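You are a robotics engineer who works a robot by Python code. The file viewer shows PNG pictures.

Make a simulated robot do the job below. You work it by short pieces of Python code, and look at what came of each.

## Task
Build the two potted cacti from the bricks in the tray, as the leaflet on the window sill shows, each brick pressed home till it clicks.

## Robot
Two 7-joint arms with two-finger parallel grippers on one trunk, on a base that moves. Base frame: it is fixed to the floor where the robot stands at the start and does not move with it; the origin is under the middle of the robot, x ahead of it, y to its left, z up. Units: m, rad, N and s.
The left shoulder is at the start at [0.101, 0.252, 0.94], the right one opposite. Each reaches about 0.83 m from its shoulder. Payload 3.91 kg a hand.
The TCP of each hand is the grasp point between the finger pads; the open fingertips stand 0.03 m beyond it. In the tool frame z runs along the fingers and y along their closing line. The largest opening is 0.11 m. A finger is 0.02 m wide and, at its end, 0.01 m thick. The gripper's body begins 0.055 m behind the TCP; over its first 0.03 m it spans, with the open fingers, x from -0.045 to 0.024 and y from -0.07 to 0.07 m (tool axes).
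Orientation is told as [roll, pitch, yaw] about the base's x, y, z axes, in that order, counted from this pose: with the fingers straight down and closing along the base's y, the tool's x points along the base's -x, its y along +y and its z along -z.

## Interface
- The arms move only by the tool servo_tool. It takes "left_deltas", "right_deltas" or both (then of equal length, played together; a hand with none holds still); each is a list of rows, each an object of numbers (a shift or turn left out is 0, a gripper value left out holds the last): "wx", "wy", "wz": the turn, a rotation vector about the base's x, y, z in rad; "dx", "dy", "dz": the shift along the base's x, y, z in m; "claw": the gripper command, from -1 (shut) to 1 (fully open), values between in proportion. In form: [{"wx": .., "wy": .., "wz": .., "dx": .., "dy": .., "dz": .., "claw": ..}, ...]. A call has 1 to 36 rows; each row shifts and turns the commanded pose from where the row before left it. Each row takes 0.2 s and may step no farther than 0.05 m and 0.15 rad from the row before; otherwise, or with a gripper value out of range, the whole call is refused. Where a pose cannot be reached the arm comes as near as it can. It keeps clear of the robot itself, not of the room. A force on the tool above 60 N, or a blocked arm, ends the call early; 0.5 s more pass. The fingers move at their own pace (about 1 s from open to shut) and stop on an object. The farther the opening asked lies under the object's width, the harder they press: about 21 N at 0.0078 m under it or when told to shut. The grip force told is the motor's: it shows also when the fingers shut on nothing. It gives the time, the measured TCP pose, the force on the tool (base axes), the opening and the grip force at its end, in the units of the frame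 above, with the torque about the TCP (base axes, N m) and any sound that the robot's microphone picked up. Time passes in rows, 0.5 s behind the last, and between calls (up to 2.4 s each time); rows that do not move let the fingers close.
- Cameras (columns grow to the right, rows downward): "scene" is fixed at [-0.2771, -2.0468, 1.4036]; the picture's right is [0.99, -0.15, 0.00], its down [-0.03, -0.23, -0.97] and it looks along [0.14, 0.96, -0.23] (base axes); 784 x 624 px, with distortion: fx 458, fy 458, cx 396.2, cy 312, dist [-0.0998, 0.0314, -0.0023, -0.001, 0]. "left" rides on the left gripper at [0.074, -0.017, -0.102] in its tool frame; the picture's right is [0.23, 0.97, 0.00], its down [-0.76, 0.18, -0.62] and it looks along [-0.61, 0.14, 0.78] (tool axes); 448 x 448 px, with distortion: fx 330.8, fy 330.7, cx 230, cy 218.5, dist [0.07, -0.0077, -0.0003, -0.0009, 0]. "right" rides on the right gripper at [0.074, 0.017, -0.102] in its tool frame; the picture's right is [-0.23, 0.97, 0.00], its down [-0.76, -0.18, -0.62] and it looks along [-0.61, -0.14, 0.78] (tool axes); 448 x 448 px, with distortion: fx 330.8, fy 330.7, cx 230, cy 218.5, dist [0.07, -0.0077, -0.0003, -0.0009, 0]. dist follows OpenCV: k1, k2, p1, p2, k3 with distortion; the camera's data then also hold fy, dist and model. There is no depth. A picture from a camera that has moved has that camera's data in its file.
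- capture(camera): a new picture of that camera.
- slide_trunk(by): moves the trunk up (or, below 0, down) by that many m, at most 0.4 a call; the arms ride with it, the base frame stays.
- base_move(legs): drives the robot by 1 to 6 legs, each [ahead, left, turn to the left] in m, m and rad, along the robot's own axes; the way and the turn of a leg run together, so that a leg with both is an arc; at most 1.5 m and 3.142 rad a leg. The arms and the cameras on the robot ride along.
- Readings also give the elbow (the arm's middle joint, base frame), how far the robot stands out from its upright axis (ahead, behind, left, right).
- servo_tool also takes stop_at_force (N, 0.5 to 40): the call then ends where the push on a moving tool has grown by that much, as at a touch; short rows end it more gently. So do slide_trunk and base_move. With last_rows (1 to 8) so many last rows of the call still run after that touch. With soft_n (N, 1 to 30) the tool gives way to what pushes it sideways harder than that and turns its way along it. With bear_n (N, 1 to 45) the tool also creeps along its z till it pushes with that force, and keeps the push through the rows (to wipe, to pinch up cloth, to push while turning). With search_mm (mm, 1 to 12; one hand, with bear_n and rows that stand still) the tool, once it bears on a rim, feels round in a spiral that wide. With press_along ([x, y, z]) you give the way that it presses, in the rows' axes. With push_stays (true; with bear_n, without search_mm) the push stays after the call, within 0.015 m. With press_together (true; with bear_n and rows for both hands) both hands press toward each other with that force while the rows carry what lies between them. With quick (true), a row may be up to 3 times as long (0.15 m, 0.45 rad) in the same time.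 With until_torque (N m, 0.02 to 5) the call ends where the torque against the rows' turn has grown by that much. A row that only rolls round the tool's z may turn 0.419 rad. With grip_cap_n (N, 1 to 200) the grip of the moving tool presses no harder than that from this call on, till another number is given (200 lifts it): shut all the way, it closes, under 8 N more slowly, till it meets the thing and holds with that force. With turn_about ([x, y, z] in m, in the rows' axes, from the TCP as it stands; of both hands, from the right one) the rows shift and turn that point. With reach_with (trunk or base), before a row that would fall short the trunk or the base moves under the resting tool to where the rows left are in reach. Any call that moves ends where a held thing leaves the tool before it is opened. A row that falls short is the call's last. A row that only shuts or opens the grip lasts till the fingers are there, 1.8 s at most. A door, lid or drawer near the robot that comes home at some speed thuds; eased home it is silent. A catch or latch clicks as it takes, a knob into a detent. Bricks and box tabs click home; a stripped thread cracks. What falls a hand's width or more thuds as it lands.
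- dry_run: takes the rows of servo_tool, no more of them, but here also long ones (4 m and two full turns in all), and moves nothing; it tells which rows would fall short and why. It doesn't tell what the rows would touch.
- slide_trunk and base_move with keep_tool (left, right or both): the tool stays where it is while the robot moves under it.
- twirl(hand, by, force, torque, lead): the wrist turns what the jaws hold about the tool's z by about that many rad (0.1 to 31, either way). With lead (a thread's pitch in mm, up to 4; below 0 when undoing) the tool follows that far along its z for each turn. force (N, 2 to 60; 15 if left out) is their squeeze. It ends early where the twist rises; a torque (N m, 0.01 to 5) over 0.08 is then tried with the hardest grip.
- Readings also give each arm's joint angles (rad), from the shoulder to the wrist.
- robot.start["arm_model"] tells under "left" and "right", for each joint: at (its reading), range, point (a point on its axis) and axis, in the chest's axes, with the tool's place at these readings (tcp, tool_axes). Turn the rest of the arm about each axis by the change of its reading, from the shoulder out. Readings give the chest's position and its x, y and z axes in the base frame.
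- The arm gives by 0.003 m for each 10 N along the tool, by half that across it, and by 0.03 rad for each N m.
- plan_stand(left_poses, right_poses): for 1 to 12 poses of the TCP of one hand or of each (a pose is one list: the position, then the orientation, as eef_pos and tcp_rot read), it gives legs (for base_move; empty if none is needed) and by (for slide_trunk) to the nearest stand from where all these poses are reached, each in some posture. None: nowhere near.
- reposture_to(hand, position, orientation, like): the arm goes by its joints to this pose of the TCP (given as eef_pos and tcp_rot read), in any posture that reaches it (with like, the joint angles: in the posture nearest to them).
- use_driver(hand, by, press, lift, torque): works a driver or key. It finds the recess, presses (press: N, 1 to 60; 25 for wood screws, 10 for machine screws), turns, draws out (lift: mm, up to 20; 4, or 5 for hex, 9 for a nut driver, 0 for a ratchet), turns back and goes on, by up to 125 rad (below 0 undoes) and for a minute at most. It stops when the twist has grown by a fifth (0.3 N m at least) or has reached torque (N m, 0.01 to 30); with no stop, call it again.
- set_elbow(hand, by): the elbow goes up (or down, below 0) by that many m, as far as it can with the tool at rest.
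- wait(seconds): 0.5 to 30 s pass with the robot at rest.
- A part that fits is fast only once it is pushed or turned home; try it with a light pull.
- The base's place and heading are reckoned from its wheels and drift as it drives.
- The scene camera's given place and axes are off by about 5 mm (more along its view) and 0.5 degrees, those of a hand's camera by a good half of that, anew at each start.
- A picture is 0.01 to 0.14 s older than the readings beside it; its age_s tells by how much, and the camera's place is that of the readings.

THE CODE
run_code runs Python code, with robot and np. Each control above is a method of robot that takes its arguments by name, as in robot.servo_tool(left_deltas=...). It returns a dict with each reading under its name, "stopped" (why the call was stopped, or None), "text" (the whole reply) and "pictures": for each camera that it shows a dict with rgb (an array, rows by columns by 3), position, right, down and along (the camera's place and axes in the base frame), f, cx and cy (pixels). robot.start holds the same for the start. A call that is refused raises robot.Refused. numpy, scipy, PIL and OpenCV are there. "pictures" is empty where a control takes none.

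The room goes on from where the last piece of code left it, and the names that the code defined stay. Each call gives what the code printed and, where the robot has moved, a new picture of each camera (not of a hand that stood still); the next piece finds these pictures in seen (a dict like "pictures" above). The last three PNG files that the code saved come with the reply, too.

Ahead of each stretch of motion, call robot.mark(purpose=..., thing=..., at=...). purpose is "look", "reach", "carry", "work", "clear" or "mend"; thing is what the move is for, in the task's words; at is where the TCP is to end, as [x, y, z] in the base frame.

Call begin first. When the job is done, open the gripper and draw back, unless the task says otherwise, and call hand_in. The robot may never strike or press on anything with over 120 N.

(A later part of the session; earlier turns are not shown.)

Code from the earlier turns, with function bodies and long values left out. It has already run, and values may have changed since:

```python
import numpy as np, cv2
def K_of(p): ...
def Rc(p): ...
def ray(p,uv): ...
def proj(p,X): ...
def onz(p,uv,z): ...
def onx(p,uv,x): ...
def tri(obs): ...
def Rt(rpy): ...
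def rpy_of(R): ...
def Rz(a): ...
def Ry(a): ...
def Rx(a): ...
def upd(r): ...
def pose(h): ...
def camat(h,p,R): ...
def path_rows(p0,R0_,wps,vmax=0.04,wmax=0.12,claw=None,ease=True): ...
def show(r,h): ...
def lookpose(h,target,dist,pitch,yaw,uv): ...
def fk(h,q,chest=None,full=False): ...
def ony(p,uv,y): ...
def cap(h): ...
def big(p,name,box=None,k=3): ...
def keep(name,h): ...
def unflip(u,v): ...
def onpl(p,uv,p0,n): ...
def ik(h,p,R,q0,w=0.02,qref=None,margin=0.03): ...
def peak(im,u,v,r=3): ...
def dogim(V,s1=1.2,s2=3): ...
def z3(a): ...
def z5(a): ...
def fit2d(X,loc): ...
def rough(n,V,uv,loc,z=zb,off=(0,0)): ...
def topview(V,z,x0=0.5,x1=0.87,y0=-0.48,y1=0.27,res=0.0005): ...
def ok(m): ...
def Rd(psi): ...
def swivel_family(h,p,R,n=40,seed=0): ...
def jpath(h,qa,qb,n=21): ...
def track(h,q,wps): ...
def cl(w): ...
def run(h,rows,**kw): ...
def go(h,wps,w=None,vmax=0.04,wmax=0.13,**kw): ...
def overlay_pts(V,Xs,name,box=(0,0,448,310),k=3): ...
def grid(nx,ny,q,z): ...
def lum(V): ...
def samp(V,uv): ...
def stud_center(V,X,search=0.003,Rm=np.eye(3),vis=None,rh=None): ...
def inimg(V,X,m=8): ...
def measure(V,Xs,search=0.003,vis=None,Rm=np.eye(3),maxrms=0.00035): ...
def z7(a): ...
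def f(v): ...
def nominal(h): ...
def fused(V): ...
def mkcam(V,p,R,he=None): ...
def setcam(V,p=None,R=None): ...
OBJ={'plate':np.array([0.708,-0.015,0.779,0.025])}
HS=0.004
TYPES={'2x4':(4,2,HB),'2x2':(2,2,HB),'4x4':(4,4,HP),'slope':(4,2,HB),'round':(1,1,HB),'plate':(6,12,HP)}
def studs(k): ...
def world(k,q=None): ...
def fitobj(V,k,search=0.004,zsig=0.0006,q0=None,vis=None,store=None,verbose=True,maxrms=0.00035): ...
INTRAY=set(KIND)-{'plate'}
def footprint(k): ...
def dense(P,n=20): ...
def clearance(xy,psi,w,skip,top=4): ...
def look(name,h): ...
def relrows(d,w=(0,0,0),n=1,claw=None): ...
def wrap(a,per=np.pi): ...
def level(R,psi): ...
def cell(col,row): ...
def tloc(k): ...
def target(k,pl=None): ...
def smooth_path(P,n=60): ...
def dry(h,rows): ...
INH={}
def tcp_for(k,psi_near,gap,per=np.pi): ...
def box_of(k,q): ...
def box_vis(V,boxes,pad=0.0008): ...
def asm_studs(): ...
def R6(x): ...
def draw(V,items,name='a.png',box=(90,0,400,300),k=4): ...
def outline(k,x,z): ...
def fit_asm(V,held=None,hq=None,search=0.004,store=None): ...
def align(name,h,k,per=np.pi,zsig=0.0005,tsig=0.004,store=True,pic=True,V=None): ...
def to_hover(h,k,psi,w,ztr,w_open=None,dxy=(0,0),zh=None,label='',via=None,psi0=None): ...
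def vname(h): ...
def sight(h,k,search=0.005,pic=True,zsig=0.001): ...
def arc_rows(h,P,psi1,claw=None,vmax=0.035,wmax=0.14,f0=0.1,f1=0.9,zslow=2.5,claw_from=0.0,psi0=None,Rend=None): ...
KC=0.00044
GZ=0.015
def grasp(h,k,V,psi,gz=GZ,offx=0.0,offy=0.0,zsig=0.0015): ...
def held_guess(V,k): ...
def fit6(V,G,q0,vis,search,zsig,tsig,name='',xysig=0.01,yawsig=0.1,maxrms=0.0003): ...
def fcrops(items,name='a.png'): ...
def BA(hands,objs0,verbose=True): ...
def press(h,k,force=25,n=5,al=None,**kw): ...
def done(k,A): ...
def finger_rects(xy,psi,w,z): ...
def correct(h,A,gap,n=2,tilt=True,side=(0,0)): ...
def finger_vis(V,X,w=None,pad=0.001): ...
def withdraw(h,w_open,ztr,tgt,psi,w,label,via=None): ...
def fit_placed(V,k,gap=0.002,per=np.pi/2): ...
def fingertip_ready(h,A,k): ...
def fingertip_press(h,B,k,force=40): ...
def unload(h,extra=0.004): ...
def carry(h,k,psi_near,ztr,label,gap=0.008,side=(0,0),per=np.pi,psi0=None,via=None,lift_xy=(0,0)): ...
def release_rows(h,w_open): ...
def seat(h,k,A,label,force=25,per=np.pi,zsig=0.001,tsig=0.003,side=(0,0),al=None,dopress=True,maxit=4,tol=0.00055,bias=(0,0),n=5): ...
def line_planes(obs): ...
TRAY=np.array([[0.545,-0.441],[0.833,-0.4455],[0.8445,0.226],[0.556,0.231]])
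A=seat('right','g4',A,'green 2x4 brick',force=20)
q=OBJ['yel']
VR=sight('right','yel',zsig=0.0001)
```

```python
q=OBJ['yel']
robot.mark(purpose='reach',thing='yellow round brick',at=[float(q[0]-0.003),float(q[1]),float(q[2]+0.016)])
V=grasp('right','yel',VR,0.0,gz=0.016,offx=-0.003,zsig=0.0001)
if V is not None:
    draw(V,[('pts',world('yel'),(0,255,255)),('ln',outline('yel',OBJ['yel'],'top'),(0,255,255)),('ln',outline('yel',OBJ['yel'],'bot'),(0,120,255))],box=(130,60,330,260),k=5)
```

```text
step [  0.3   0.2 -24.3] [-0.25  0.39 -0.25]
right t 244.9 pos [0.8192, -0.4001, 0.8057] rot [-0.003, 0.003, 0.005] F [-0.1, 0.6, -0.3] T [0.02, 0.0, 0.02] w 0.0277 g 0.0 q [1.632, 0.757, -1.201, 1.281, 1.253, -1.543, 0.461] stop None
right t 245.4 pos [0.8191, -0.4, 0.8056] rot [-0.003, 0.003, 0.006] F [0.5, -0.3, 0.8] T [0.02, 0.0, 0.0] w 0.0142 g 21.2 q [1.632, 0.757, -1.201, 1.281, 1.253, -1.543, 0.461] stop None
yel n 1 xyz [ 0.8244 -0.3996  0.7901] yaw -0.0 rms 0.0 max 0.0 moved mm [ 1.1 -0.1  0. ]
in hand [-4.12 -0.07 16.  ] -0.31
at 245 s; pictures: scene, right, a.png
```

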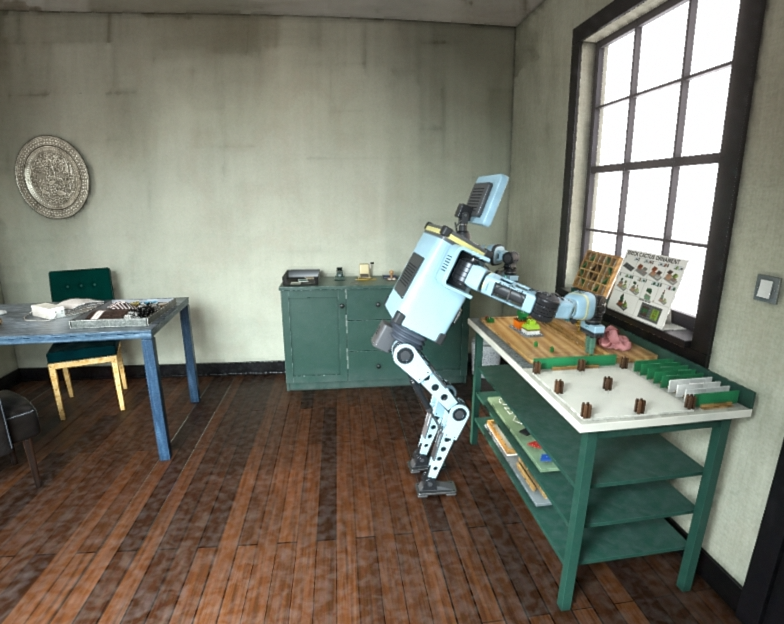

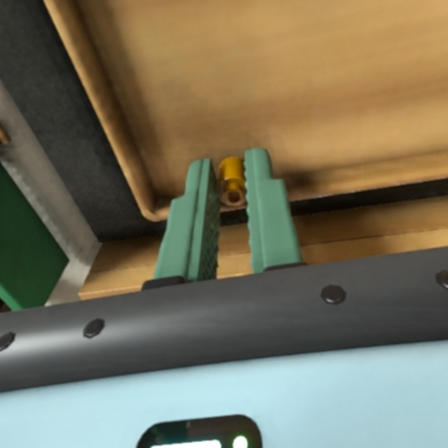

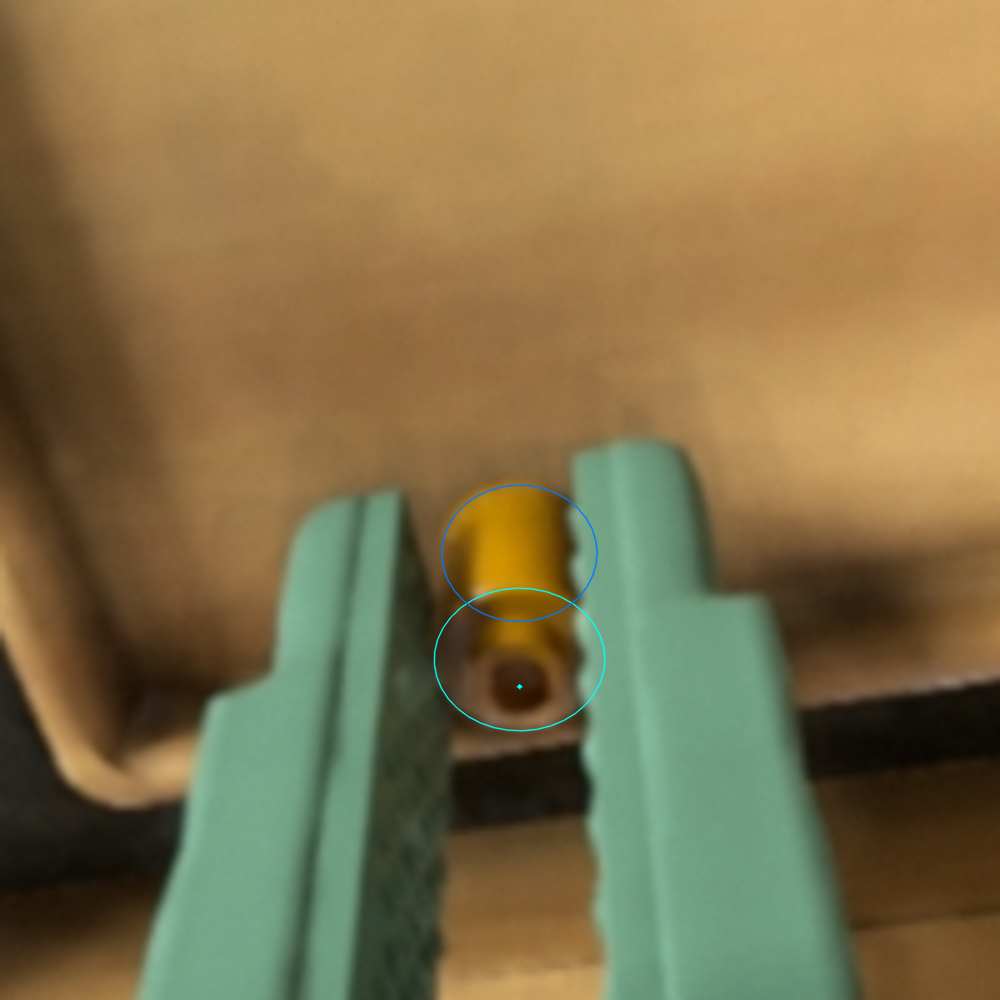

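```python
p,R=V['tcp']
q2=fitobj(V,'yel',0.003,zsig=0.00005,q0=np.r_[0.8236,-0.3996,0.7921,0.0])
INH['yel']=(R.T@(q2[:3]-p),0.0); OBJ['yel']=q2
print(np.round(INH['yel'][0]*1e3,2))
print(target('yel'), tcp_for('yel',0.03,0.008,per=1e-6))
print(target('g4'), target('lime'))
```

```text
yel n 1 xyz [ 0.823  -0.3993  0.7921] yaw 0.0 rms 0.0 max 0.0 moved mm [-0.6  0.3  0. ]
[-2.75  0.22 13.97]
[ 0.6947 -0.0629  0.8624  0.0305] (array([ 0.6919, -0.0632,  0.8844]), np.float64(0.030000328784658716))
[0.7    0.0253 0.8624 1.6013] [ 0.7029 -0.0707  0.8432  0.0305]
at 245 s; pictures: none, as the robot has not moved
```

```python
r=carry('right','yel',0.01,0.90,'yellow round brick onto the lime 2x2 of the small cactus',gap=0.008,per=1e-6,lift_xy=(-0.003,0))
A=align(vname('right'),'right','yel',per=1e-6,zsig=0.0001,tsig=0.002,store=False)
```

```text
rows 19 to [ 0.6919 -0.0632  0.8844] 0.6
right t 249.5 pos [0.6928, -0.0633, 0.8858] rot [0.001, 0.001, 0.001] F [-1.1, 0.2, -1.0] T [-0.01, 0.02, 0.0] w 0.0142 g 21.4 q [1.763, 0.248, -1.333, 1.703, 1.295, -1.759, 1.386] stop None
yel n 1 xyz [ 0.6962 -0.0631  0.872 ] yaw 0.16 tilt [0. 0.] rms 0.0 max 0.0 d mm [ 0. -0.  0.]
asm n 29 xyz [ 0.7016 -0.0216  0.7801] yaw 1.67 tilt [-0.06  0.13] rms 0.25 max 0.46 d mm [0.2 1.1 0.9]
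OFFSET mm [ 1.26 -1.38  8.71] yaw deg 0.0 tilt deg [ 0.06 -0.13]
in tool [-2.77  0.21 13.97] tool tilt [0.09 0.06]
at 250 s; pictures: scene, right, a.png
```

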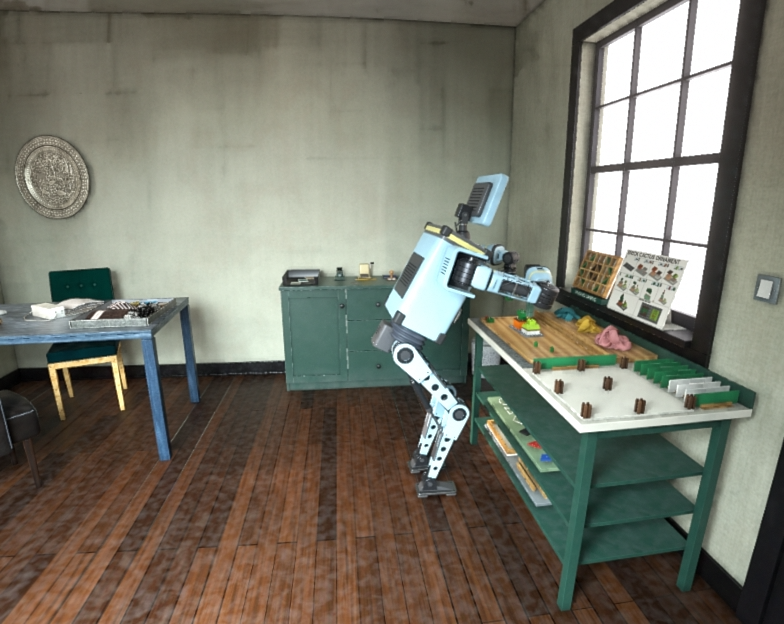

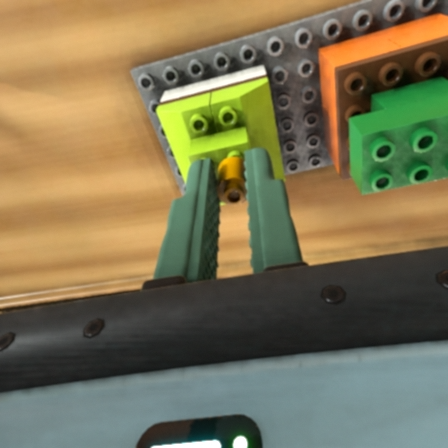

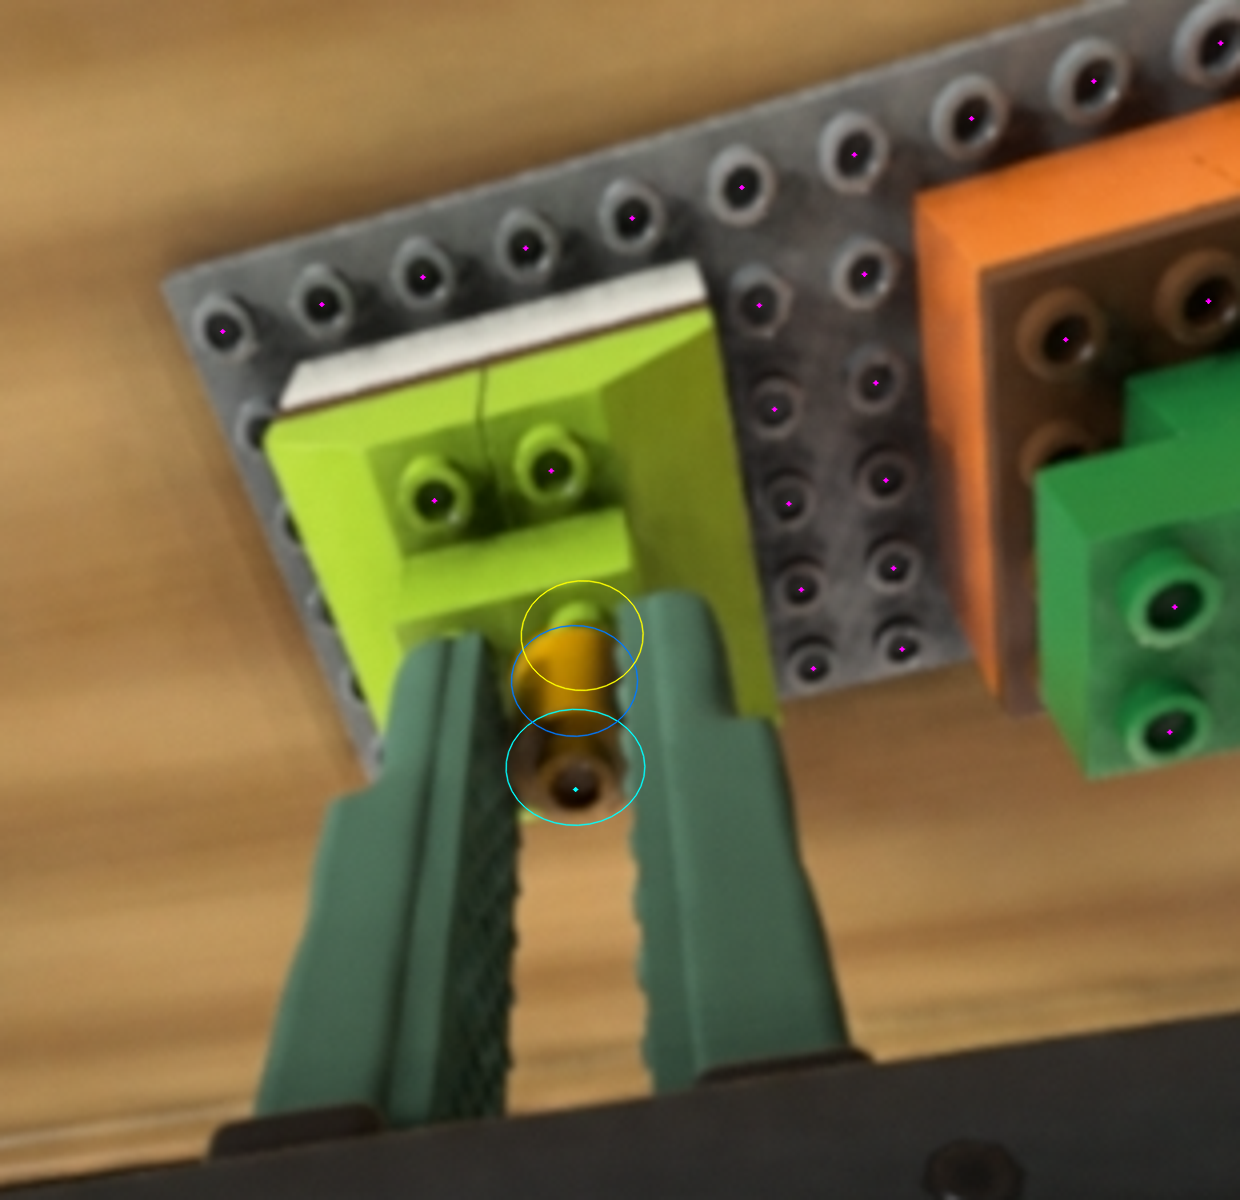

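```python
A=seat('right','yel',A,'yellow round brick',force=9,per=1e-6,zsig=0.0001,tsig=0.002,tol=0.0005)
print(A.get('click'))
```

```text
step mm [-1.31  1.36 -4.61]
right t 250.5 pos [0.6925, -0.0603, 0.8809] rot [0.001, 0.001, 0.003] F [0.9, 0.9, -0.7] T [0.03, -0.01, 0.01] w 0.0142 g 21.7 q [1.758, 0.241, -1.339, 1.696, 1.288, -1.754, 1.386] stop None
yel n 1 xyz [ 0.6959 -0.0605  0.8677] yaw 0.2 tilt [0. 0.] rms 0.0 max 0.0 d mm [ 0. -0.  0.]
asm n 29 xyz [ 0.7017 -0.0218  0.7795] yaw 1.65 tilt [-0.15  0.13] rms 0.26 max 0.5 d mm [0.3 0.9 0.3]
OFFSET mm [0.98 1.32 4.85] yaw deg 0.0 tilt deg [ 0.15 -0.13]
in tool [-2.78  0.22 13.97] tool tilt [0.08 0.06]
step mm [-0.8  -1.14 -1.05]
right t 251.2 pos [0.6913, -0.0624, 0.8799] rot [0.003, -0.001, 0.003] F [-0.2, -0.3, 0.0] T [0.01, 0.01, 0.0] w 0.0142 g 20.5 q [1.754, 0.248, -1.339, 1.705, 1.286, -1.754, 1.388] stop None
yel n 1 xyz [ 0.6942 -0.0621  0.8668] yaw 0.13 tilt [0. 0.] rms 0.0 max 0.0 d mm [ 0. -0.  0.]
asm n 29 xyz [ 0.7012 -0.0221  0.7794] yaw 1.67 tilt [-0.02  0.15] rms 0.28 max 0.53 d mm [-0.2  0.6  0.2]
OFFSET mm [-0.37  0.13  4.13] yaw deg 0.0 tilt deg [ 0.02 -0.15]
in tool [-2.75  0.22 13.97] tool tilt [0.21 0.01]
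right t 252.3 pos [0.6911, -0.0622, 0.8761] rot [0.001, -0.002, 0.003] F [-0.7, -0.8, 9.4] T [-0.04, -0.07, 0.02] w 0.0142 g 21.1 q [1.749, 0.246, -1.342, 1.702, 1.279, -1.749, 1.386] stop None
  >> heard: click
yel n 1 xyz [ 0.6948 -0.062   0.8627] yaw 0.16 tilt [0. 0.] rms 0.0 max 0.0 d mm [ 0.  0. -0.]
asm n 28 xyz [ 0.7019 -0.0222  0.779 ] yaw 1.71 tilt [-0.1   0.17] rms 0.3 max 0.51 d mm [ 0.4  0.6 -0.2]
OFFSET mm [-0.37  0.31  0.43] yaw deg 0.0 tilt deg [ 0.1  -0.17]
in tool [-2.75  0.25 13.97] tool tilt [ 0.11 -0.09]
True
at 252 s; pictures: scene, right, a.png
```

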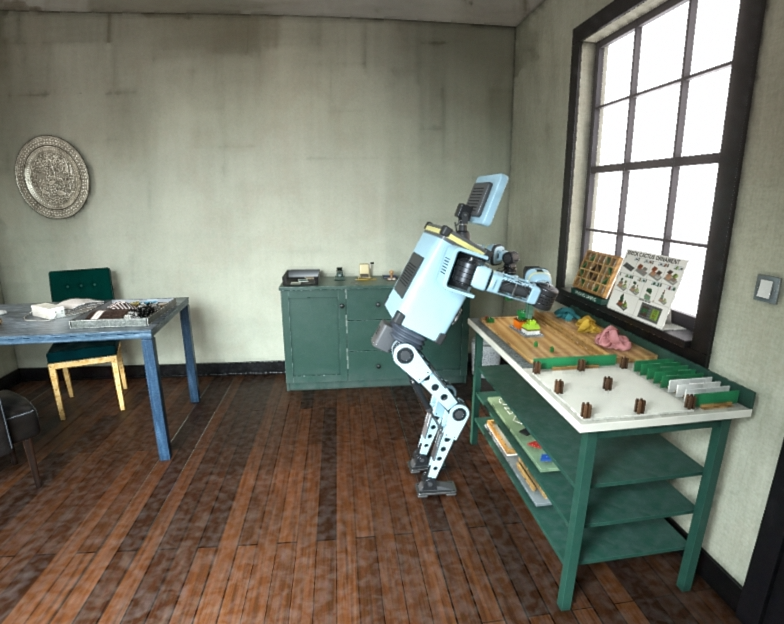

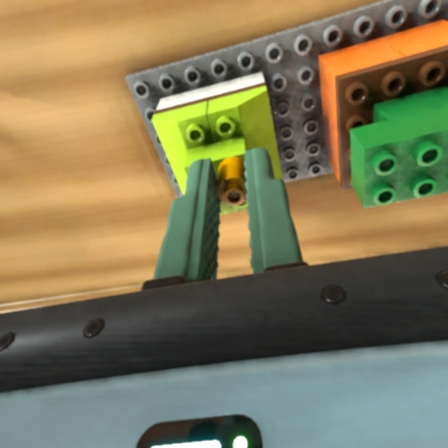

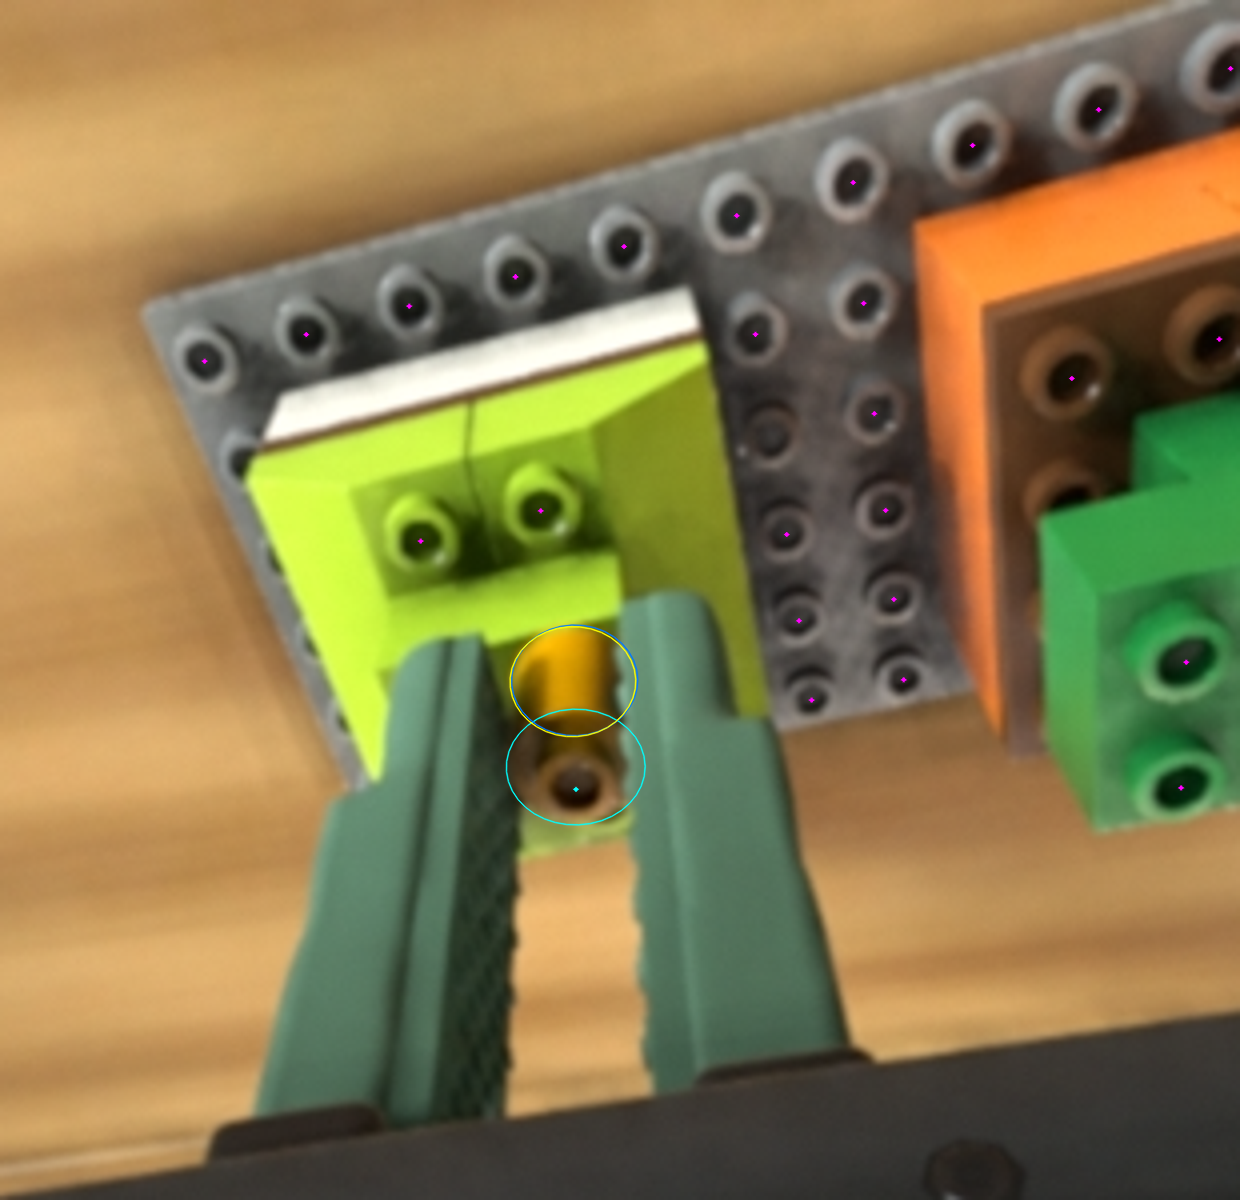

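```python
done('yel',A)
print(OBJ['plate'], target('c1'), target('c2'), INTRAY)
print(robot.start['arm_model']['right'].keys() if isinstance(robot.start['arm_model']['right'],dict) else type(robot.start['arm_model']['right']))
p0,R0=pose('right')
for psi in (np.radians(92),np.radians(-88)):
  for c,t in (('c1','c1'),('c1','c2'),('c2','c1')):
    q=OBJ[c]; T=target(t)
    rows=[dict(dz=0.03),dict(dx=float(q[0]-p0[0]),dy=float(q[1]-p0[1]),dz=float(0.84-p0[2]-0.03),wz=float(psi)),dict(dz=-0.034),dict(dz=0.12),dict(dx=float(T[0]-q[0]),dy=float(T[1]-q[1])),dict(dz=-0.03)]
    r=robot.dry_run(right_deltas=rows)
    print(np.degrees(psi),c,t,r['text'][:400])
    print(clearance(q,psi,0.028,c))
```

```text
[ 0.7019 -0.0222  0.7792  0.0298] [0.6917 0.0496 0.8816 0.0298] [0.6931 0.0016 0.8816 0.0298] {'c2', 'c1', 'red', 'g1'}
dict_keys(['at', 'range', 'point', 'axis', 'slides', 'tcp', 'tool_axes'])
92.0 c1 c1 every row is in reach
[(64.4, 'c2', -1), (70.8, 'rim', 1), (78.0, 'c2', 1), (110.2, 'rim', -1)]
92.0 c1 c2 every row is in reach
[(64.4, 'c2', -1), (70.8, 'rim', 1), (78.0, 'c2', 1), (110.2, 'rim', -1)]
92.0 c2 c1 every row is in reach
[(64.4, 'c1', 1), (78.0, 'c1', -1), (98.7, 'rim', 1), (100.7, 'rim', -1)]
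-88.0 c1 c1 every row is in reach
[(64.4, 'c2', 1), (70.8, 'rim', -1), (78.0, 'c2', -1), (110.2, 'rim', 1)]
-88.0 c1 c2 every row is in reach
[(64.4, 'c2', 1), (70.8, 'rim', -1), (78.0, 'c2', -1), (110.2, 'rim', 1)]
-88.0 c2 c1 every row is in reach
[(64.4, 'c1', -1), (78.0, 'c1', 1), (98.7, 'rim', -1), (100.7, 'rim', 1)]
at 252 s; pictures: scene
```

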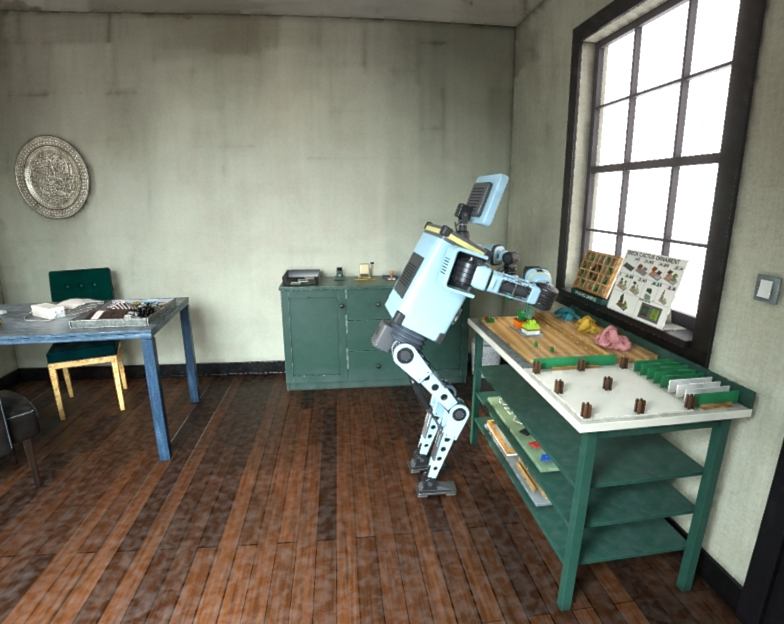

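```python
PS=np.radians(91.7)
r=to_hover('right','c2',PS,0.028,0.907,w_open=0.028,dxy=(0,-0.004),label='green round brick')
VR=sight('right','c2',zsig=0.0001)
```

```text
right t 253.2 pos [0.6914, -0.0628, 0.8781] rot [0.003, 0.003, 0.002] F [-0.9, 0.5, -0.6] T [0.0, -0.01, -0.02] w 0.0286 g 0.1 q [1.749, 0.246, -1.34, 1.702, 1.283, -1.752, 1.386] stop None
rows 16
right t 256.9 pos [0.6812, -0.3353, 0.8295] rot [-0.001, -0.003, 1.604] F [0.0, 1.0, -0.4] T [0.03, 0.0, -0.01] w 0.0286 g 0.0 q [1.686, 1.014, -1.414, 1.979, 1.323, -1.496, -0.649] stop None
c2 n 1 xyz [ 0.6815 -0.332   0.792 ] yaw 0.0 rms 0.0 max 0.0 moved mm [0.7 0.7 0. ]
in tool [-3.6  -0.09 37.37] yaw -1.86 tool tilt [-0.05 -0.17]
at 257 s; pictures: scene, right, a.png
```

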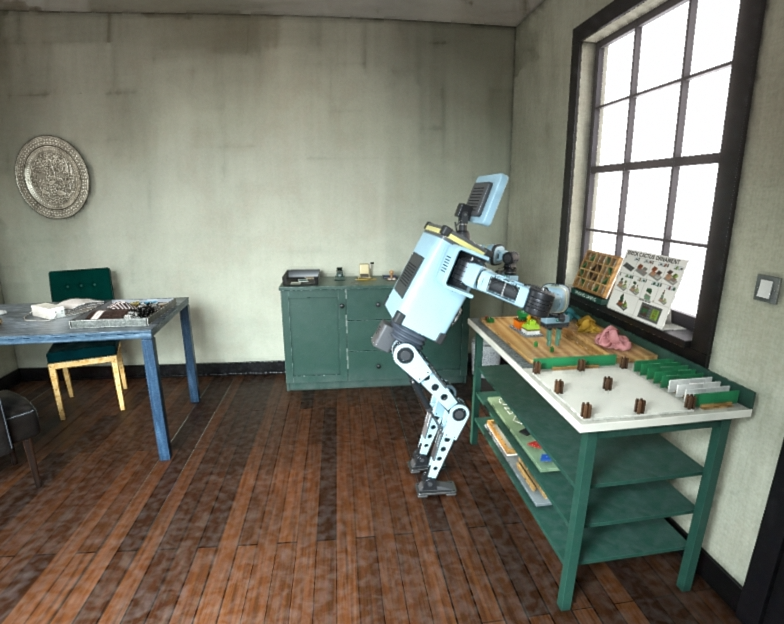

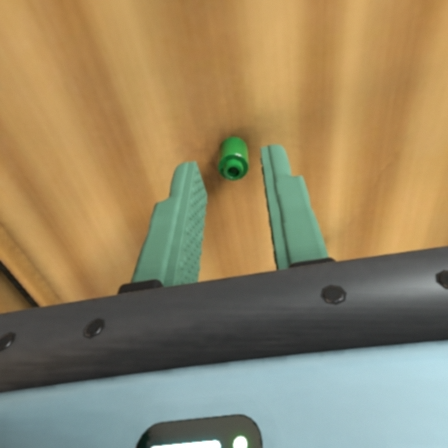

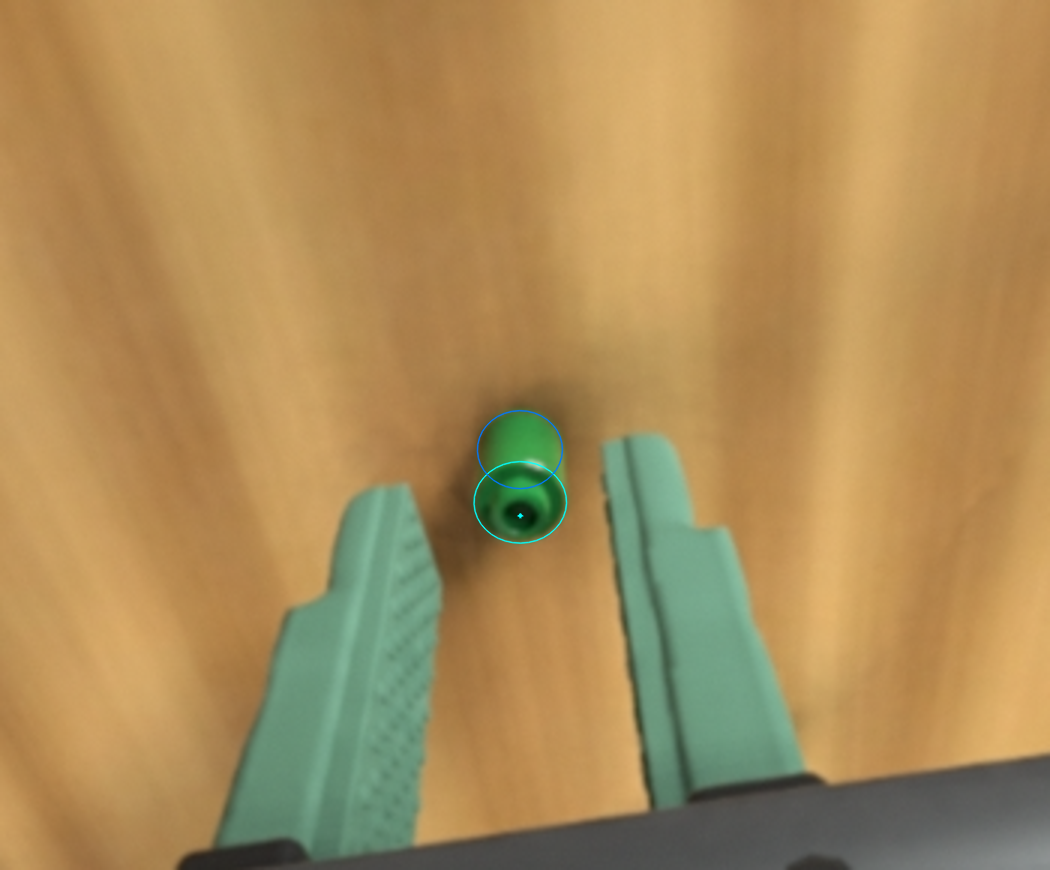

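```python
pt,psi=tcp_for('g3',0.03,0.008,np.pi/2); p0=pose('left')[0]; print(p0,pt,np.degrees(psi))
rows=arc_rows('left',[[pt[0],pt[1]+0.01,pt[2]+0.011],pt],psi,f0=0.05,f1=0.8)
assert dry('left',rows)
robot.mark(purpose='carry',thing='green 2x2 brick onto the middle of the green 2x4',at=[float(v) for v in tcp_for('g3',0.03,0,np.pi/2)[0]])
r=run('left',rows)
A=align(vname('left'),'left','g3',per=np.pi/2,zsig=0.0005,store=False)
```

```text
[0.7087 0.2351 0.9116] [0.6985 0.0259 0.9066] 1.8451662601586283
left t 258.8 pos [0.6987, 0.0265, 0.908] rot [-0.003, 0.001, 0.028] F [0.1, 0.1, 0.7] T [0.01, -0.01, 0.02] w 0.0306 g 21.1 q [2.105, 0.457, -1.679, 1.824, 1.581, -1.471, 1.396] stop None
g3 n 4 xyz [0.7013 0.0276 0.8902] yaw 1.62 tilt [ 0.03 -0.15] rms 0.13 max 0.16 d mm [ 0.1  0.  -0. ]
asm n 21 xyz [ 0.7018 -0.0212  0.7789] yaw 1.73 tilt [0.02 0.06] rms 0.24 max 0.41 d mm [-0.1  1.  -0.3]
OFFSET mm [0.89 0.83 8.84] yaw deg -0.11 tilt deg [ 0.01 -0.22]
in tool [-2.04 -0.12 17.  ] tool tilt [-0.13  0.08]
at 259 s; pictures: scene, left, a.png
```

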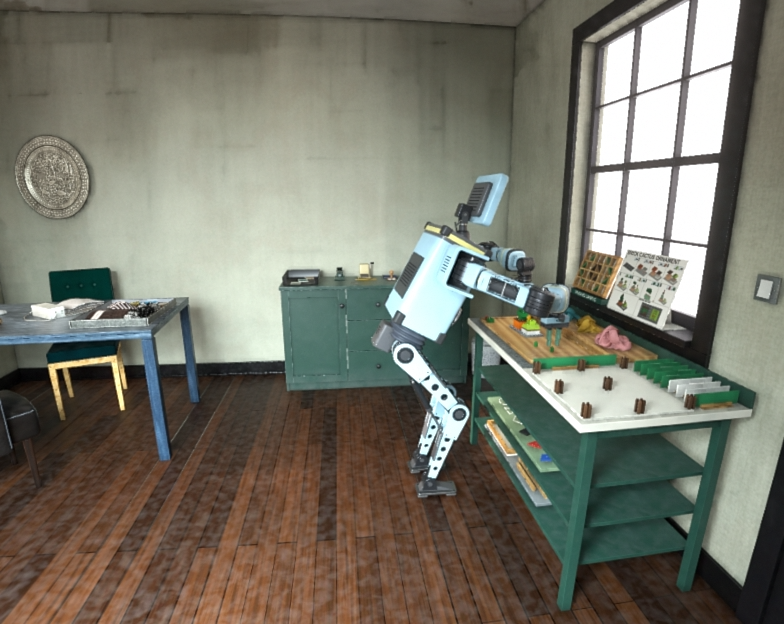

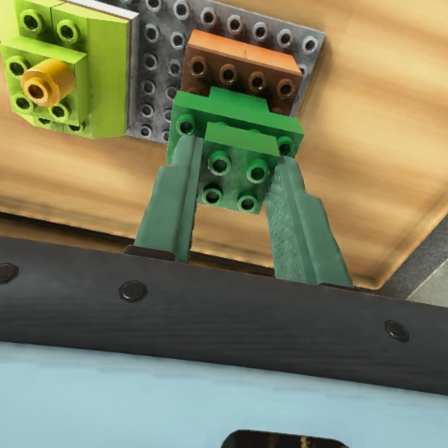

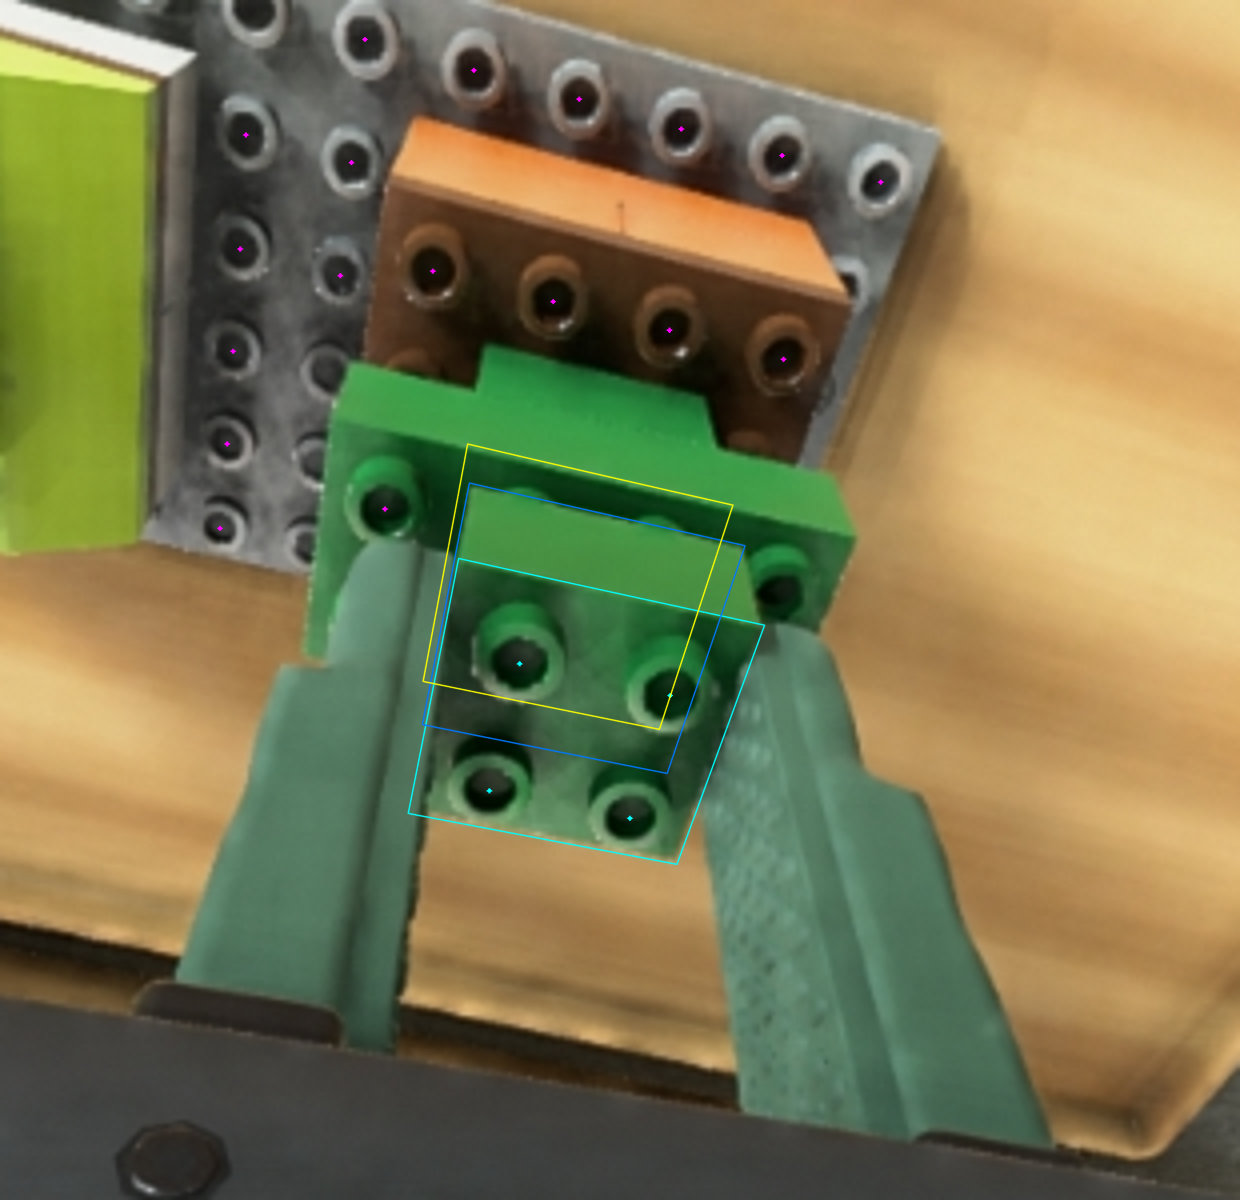

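```python
A=seat('left','g3',A,'green 2x2 brick',force=19,per=np.pi/2,zsig=0.0005)
print(A.get('click'))
```

```text
step mm [-0.88 -0.88 -4.74]
left t 259.8 pos [0.6989, 0.0242, 0.902] rot [0.001, -0.002, 0.034] F [-0.4, 1.4, 2.8] T [0.04, 0.0, 0.0] w 0.0306 g 20.7 q [2.098, 0.449, -1.684, 1.819, 1.571, -1.47, 1.407] stop None
g3 n 4 xyz [0.7008 0.0247 0.8854] yaw 1.86 tilt [ 0.04 -0.09] rms 0.14 max 0.18 d mm [ 0.  -0.   0.1]
asm n 21 xyz [ 0.7017 -0.0226  0.7785] yaw 1.65 tilt [-0.03  0.01] rms 0.26 max 0.45 d mm [-0.1 -0.5 -0.7]
OFFSET mm [ 0.48 -0.7   4.62] yaw deg 0.21 tilt deg [ 0.07 -0.1 ]
in tool [-1.98 -0.14 16.9 ] tool tilt [ 0.13 -0.07]
step mm [-0.42  0.58  0.79]
left t 260.4 pos [0.6988, 0.0262, 0.904] rot [0.001, -0.002, 0.034] F [1.0, -0.4, 0.2] T [0.02, -0.05, -0.02] w 0.0306 g 20.9 q [2.098, 0.45, -1.684, 1.82, 1.573, -1.47, 1.407] stop None
g3 n 4 xyz [0.7008 0.026  0.8874] yaw 1.89 tilt [ 0.03 -0.09] rms 0.12 max 0.18 d mm [ 0.  -0.   0.2]
asm n 21 xyz [ 0.7023 -0.0219  0.7799] yaw 1.63 tilt [-0.02 -0.02] rms 0.24 max 0.42 d mm [0.4 0.2 0.7]
OFFSET mm [-0.05 -0.08  5.13] yaw deg 0.25 tilt deg [ 0.05 -0.06]
in tool [-1.95 -0.16 16.82] tool tilt [ 0.11 -0.08]
left t 261.6 pos [0.6985, 0.0249, 0.8998] rot [-0.001, -0.003, 0.032] F [-1.2, 2.6, 18.2] T [0.02, 0.15, -0.05] w 0.0306 g 21.4 q [2.086, 0.45, -1.686, 1.817, 1.56, -1.463, 1.403] stop None
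  >> heard: click
g3 n 4 xyz [0.7006 0.0255 0.8826] yaw 1.8 tilt [ 0.03 -0.09] rms 0.14 max 0.16 d mm [ 0.2  0.1 -0. ]
asm n 21 xyz [ 0.7019 -0.0225  0.7799] yaw 1.6 tilt [ 0.04 -0.03] rms 0.21 max 0.43 d mm [ 0.1 -0.3  0.7]
OFFSET mm [0.14 0.07 0.25] yaw deg 0.2 tilt deg [-0.01 -0.06]
in tool [-2.1  -0.06 17.02] tool tilt [-0.04 -0.19]
True
at 262 s; pictures: scene, left, a.png
```

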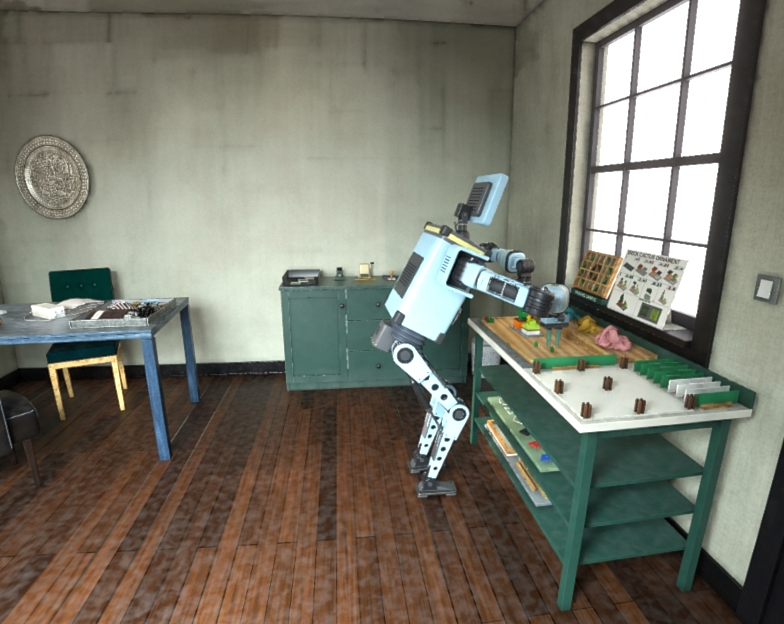

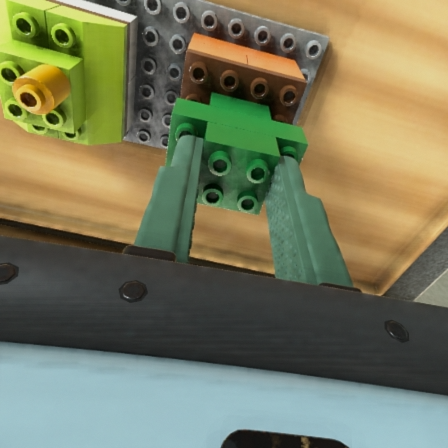

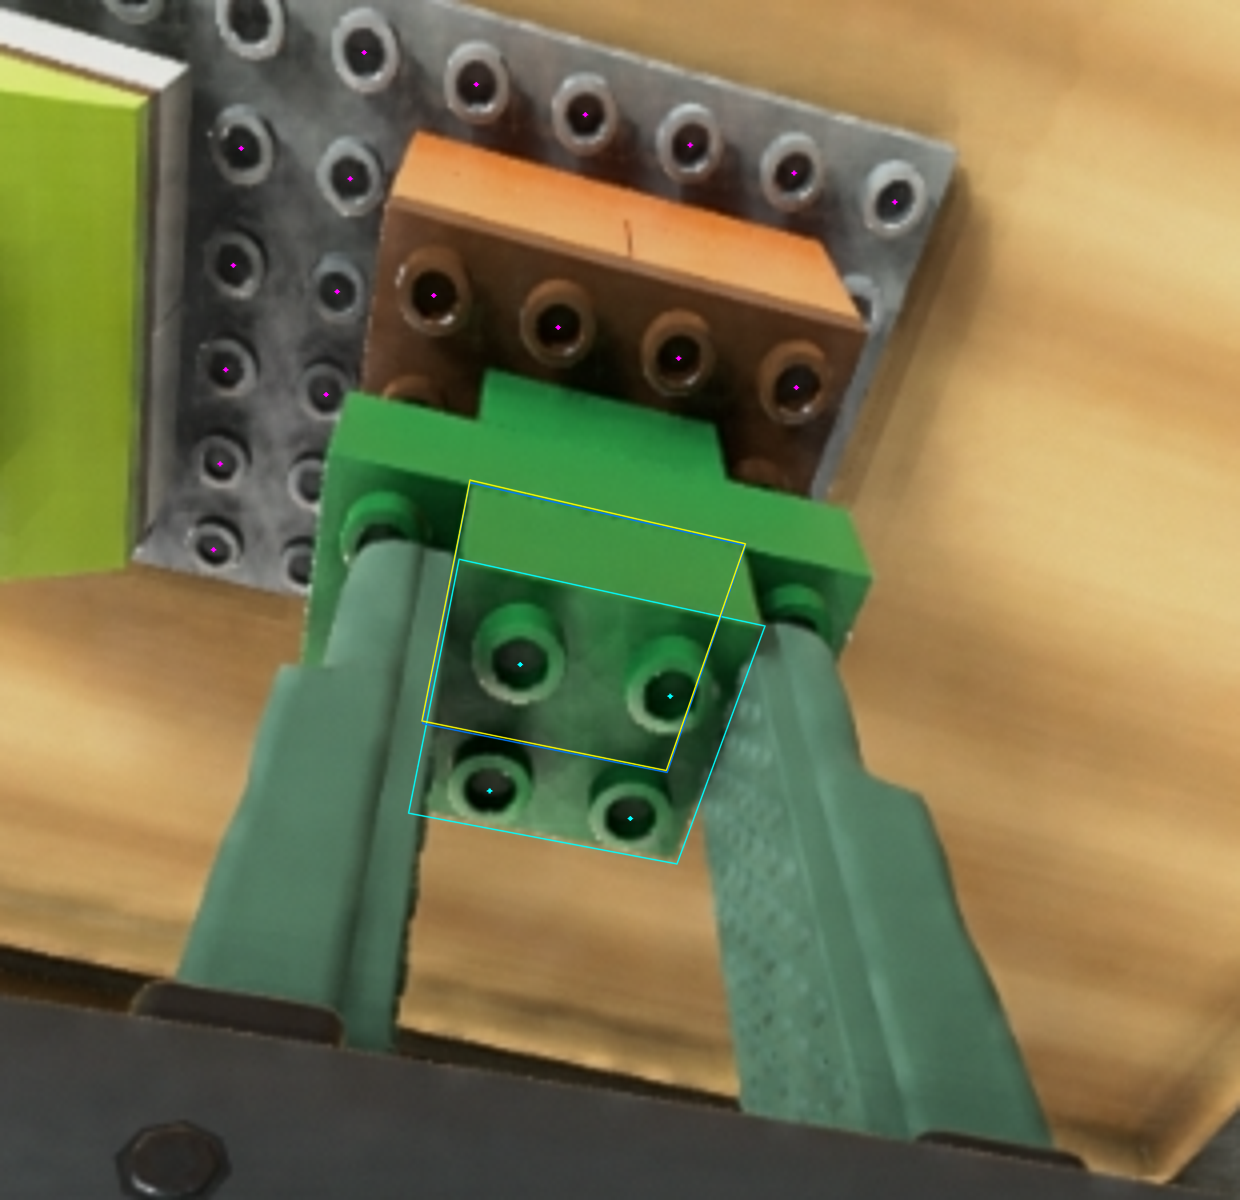

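```python
done('g3',A)
q=OBJ['g1']
for psi in (q[3],q[3]-np.pi/2,q[3]+np.pi/2):
  for w in (0.038,0.040,0.044):
    print(round(np.degrees(psi),1),w,clearance(q,psi,w,'g1'))
for psi in (0,np.radians(30),np.radians(-30),np.radians(60),np.radians(-60),np.pi/2):
    INTRAY.discard('g1'); print('red',round(np.degrees(psi)),clearance(OBJ['red'],psi,0.026,'red')); INTRAY.add('g1')
print(TRAY)
```

```text
8.6 0.038 [(2.3, 'red', 1), (17.3, 'rim', 1), (25.5, 'rim', -1), (51.8, 'red', -1)]
8.6 0.04 [(1.3, 'red', 1), (17.2, 'rim', 1), (25.7, 'rim', -1), (52.8, 'red', -1)]
8.6 0.044 [(-0.6, 'red', 1), (16.8, 'rim', 1), (26.0, 'rim', -1), (54.8, 'red', -1)]
-81.4 0.038 [(0.9, 'rim', -1), (27.2, 'red', 1), (28.4, 'red', -1), (38.6, 'rim', 1)]
-81.4 0.04 [(-0.1, 'rim', -1), (27.7, 'red', 1), (29.0, 'red', -1), (38.4, 'rim', 1)]
-81.4 0.044 [(-2.1, 'rim', -1), (28.8, 'red', 1), (30.2, 'red', -1), (38.1, 'rim', 1)]
98.6 0.038 [(0.9, 'rim', 1), (27.2, 'red', -1), (28.4, 'red', 1), (38.6, 'rim', -1)]
98.6 0.04 [(-0.1, 'rim', 1), (27.7, 'red', -1), (29.0, 'red', 1), (38.4, 'rim', -1)]
98.6 0.044 [(-2.1, 'rim', 1), (28.8, 'red', -1), (30.2, 'red', 1), (38.1, 'rim', -1)]
red 0 [(-11.2, 'rim', 1), (16.8, 'rim', -1), (133.6, 'plate', -1), (168.1, 'plate', 1)]
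red 30 [(-12.9, 'rim', 1), (19.3, 'rim', -1), (135.2, 'plate', -1), (172.7, 'plate', 1)]
red -30 [(-13.0, 'rim', 1), (6.0, 'rim', -1), (138.3, 'plate', -1), (159.8, 'plate', 1)]
red 60 [(-7.5, 'rim', 1), (10.6, 'rim', -1), (134.2, 'plate', -1), (165.7, 'plate', 1)]
red -60 [(-8.1, 'rim', 1), (0.7, 'rim', -1), (149.1, 'plate', -1), (151.4, 'plate', 1)]
red 90 [(2.5, 'rim', 1), (2.6, 'rim', -1), (141.4, 'plate', -1), (157.1, 'plate', 1)]
[[ 0.545  -0.441 ]
 [ 0.833  -0.4455]
 [ 0.8445  0.226 ]
 [ 0.556   0.231 ]]
at 262 s; pictures: none, as the robot has not moved
```

```python
PL=OBJ['g1'][3]-np.pi/2
r=to_hover('left','g1',PL,0.040,0.927,w_open=0.040,label='green 2x2 brick')
VL=sight('left','g1',pic=False)
q=OBJ['g1']; PL=PL+wrap(q[3]-PL,np.pi/2)
print(np.degrees(PL),clearance(q,PL,0.040,'g1'))
qr=fitobj(VL,'red',0.004,zsig=0.0001)
draw(VL,[('pts',world('g1'),(0,255,255)),('ln',outline('g1',q,'top'),(0,255,255)),('ln',outline('g1',q,'bot'),(0,120,255))]+[('ln',F,(255,0,255)) for F in finger_rects(q,PL,0.040,0.779)]+[('ln',np.c_[dense(TRAY,40),np.full(160,0.779)][(dense(TRAY,40)[:,1]>0.1)&(dense(TRAY,40)[:,0]<0.66)],(255,0,0))],box=(60,0,410,290),k=3)
```

```text
left t 262.5 pos [0.6979, 0.0254, 0.8976] rot [0.0, -0.003, 0.032] F [0.0, 0.7, 0.3] T [0.01, 0.02, -0.02] w 0.0398 g 0.1 q [2.086, 0.45, -1.684, 1.822, 1.559, -1.464, 1.408] stop None
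rows 15
left t 265.8 pos [0.5864, 0.1786, 0.829] rot [0.002, 0.001, -1.423] F [-0.7, 0.3, 0.1] T [0.01, 0.01, 0.0] w 0.0398 g 0.2 q [2.012, 0.993, -1.876, 2.334, 1.3, -1.344, -0.042] stop None
g1 n 4 xyz [0.5883 0.1768 0.7921] yaw 9.18 rms 0.08 max 0.18 moved mm [0.5 0.4 0.1]
in tool [-2.34  1.36 37.11] yaw 0.71 tool tilt [0.11 0.18]
-80.82324311414538 [(0.3, 'rim', -1), (27.5, 'red', 1), (28.7, 'red', -1), (37.7, 'rim', 1)]
red n 1 xyz [0.5832 0.2177 0.792 ] yaw -0.0 rms 0.0 max 0.0 moved mm [0.3 0.7 0. ]
at 266 s; pictures: scene, left, a.png
```

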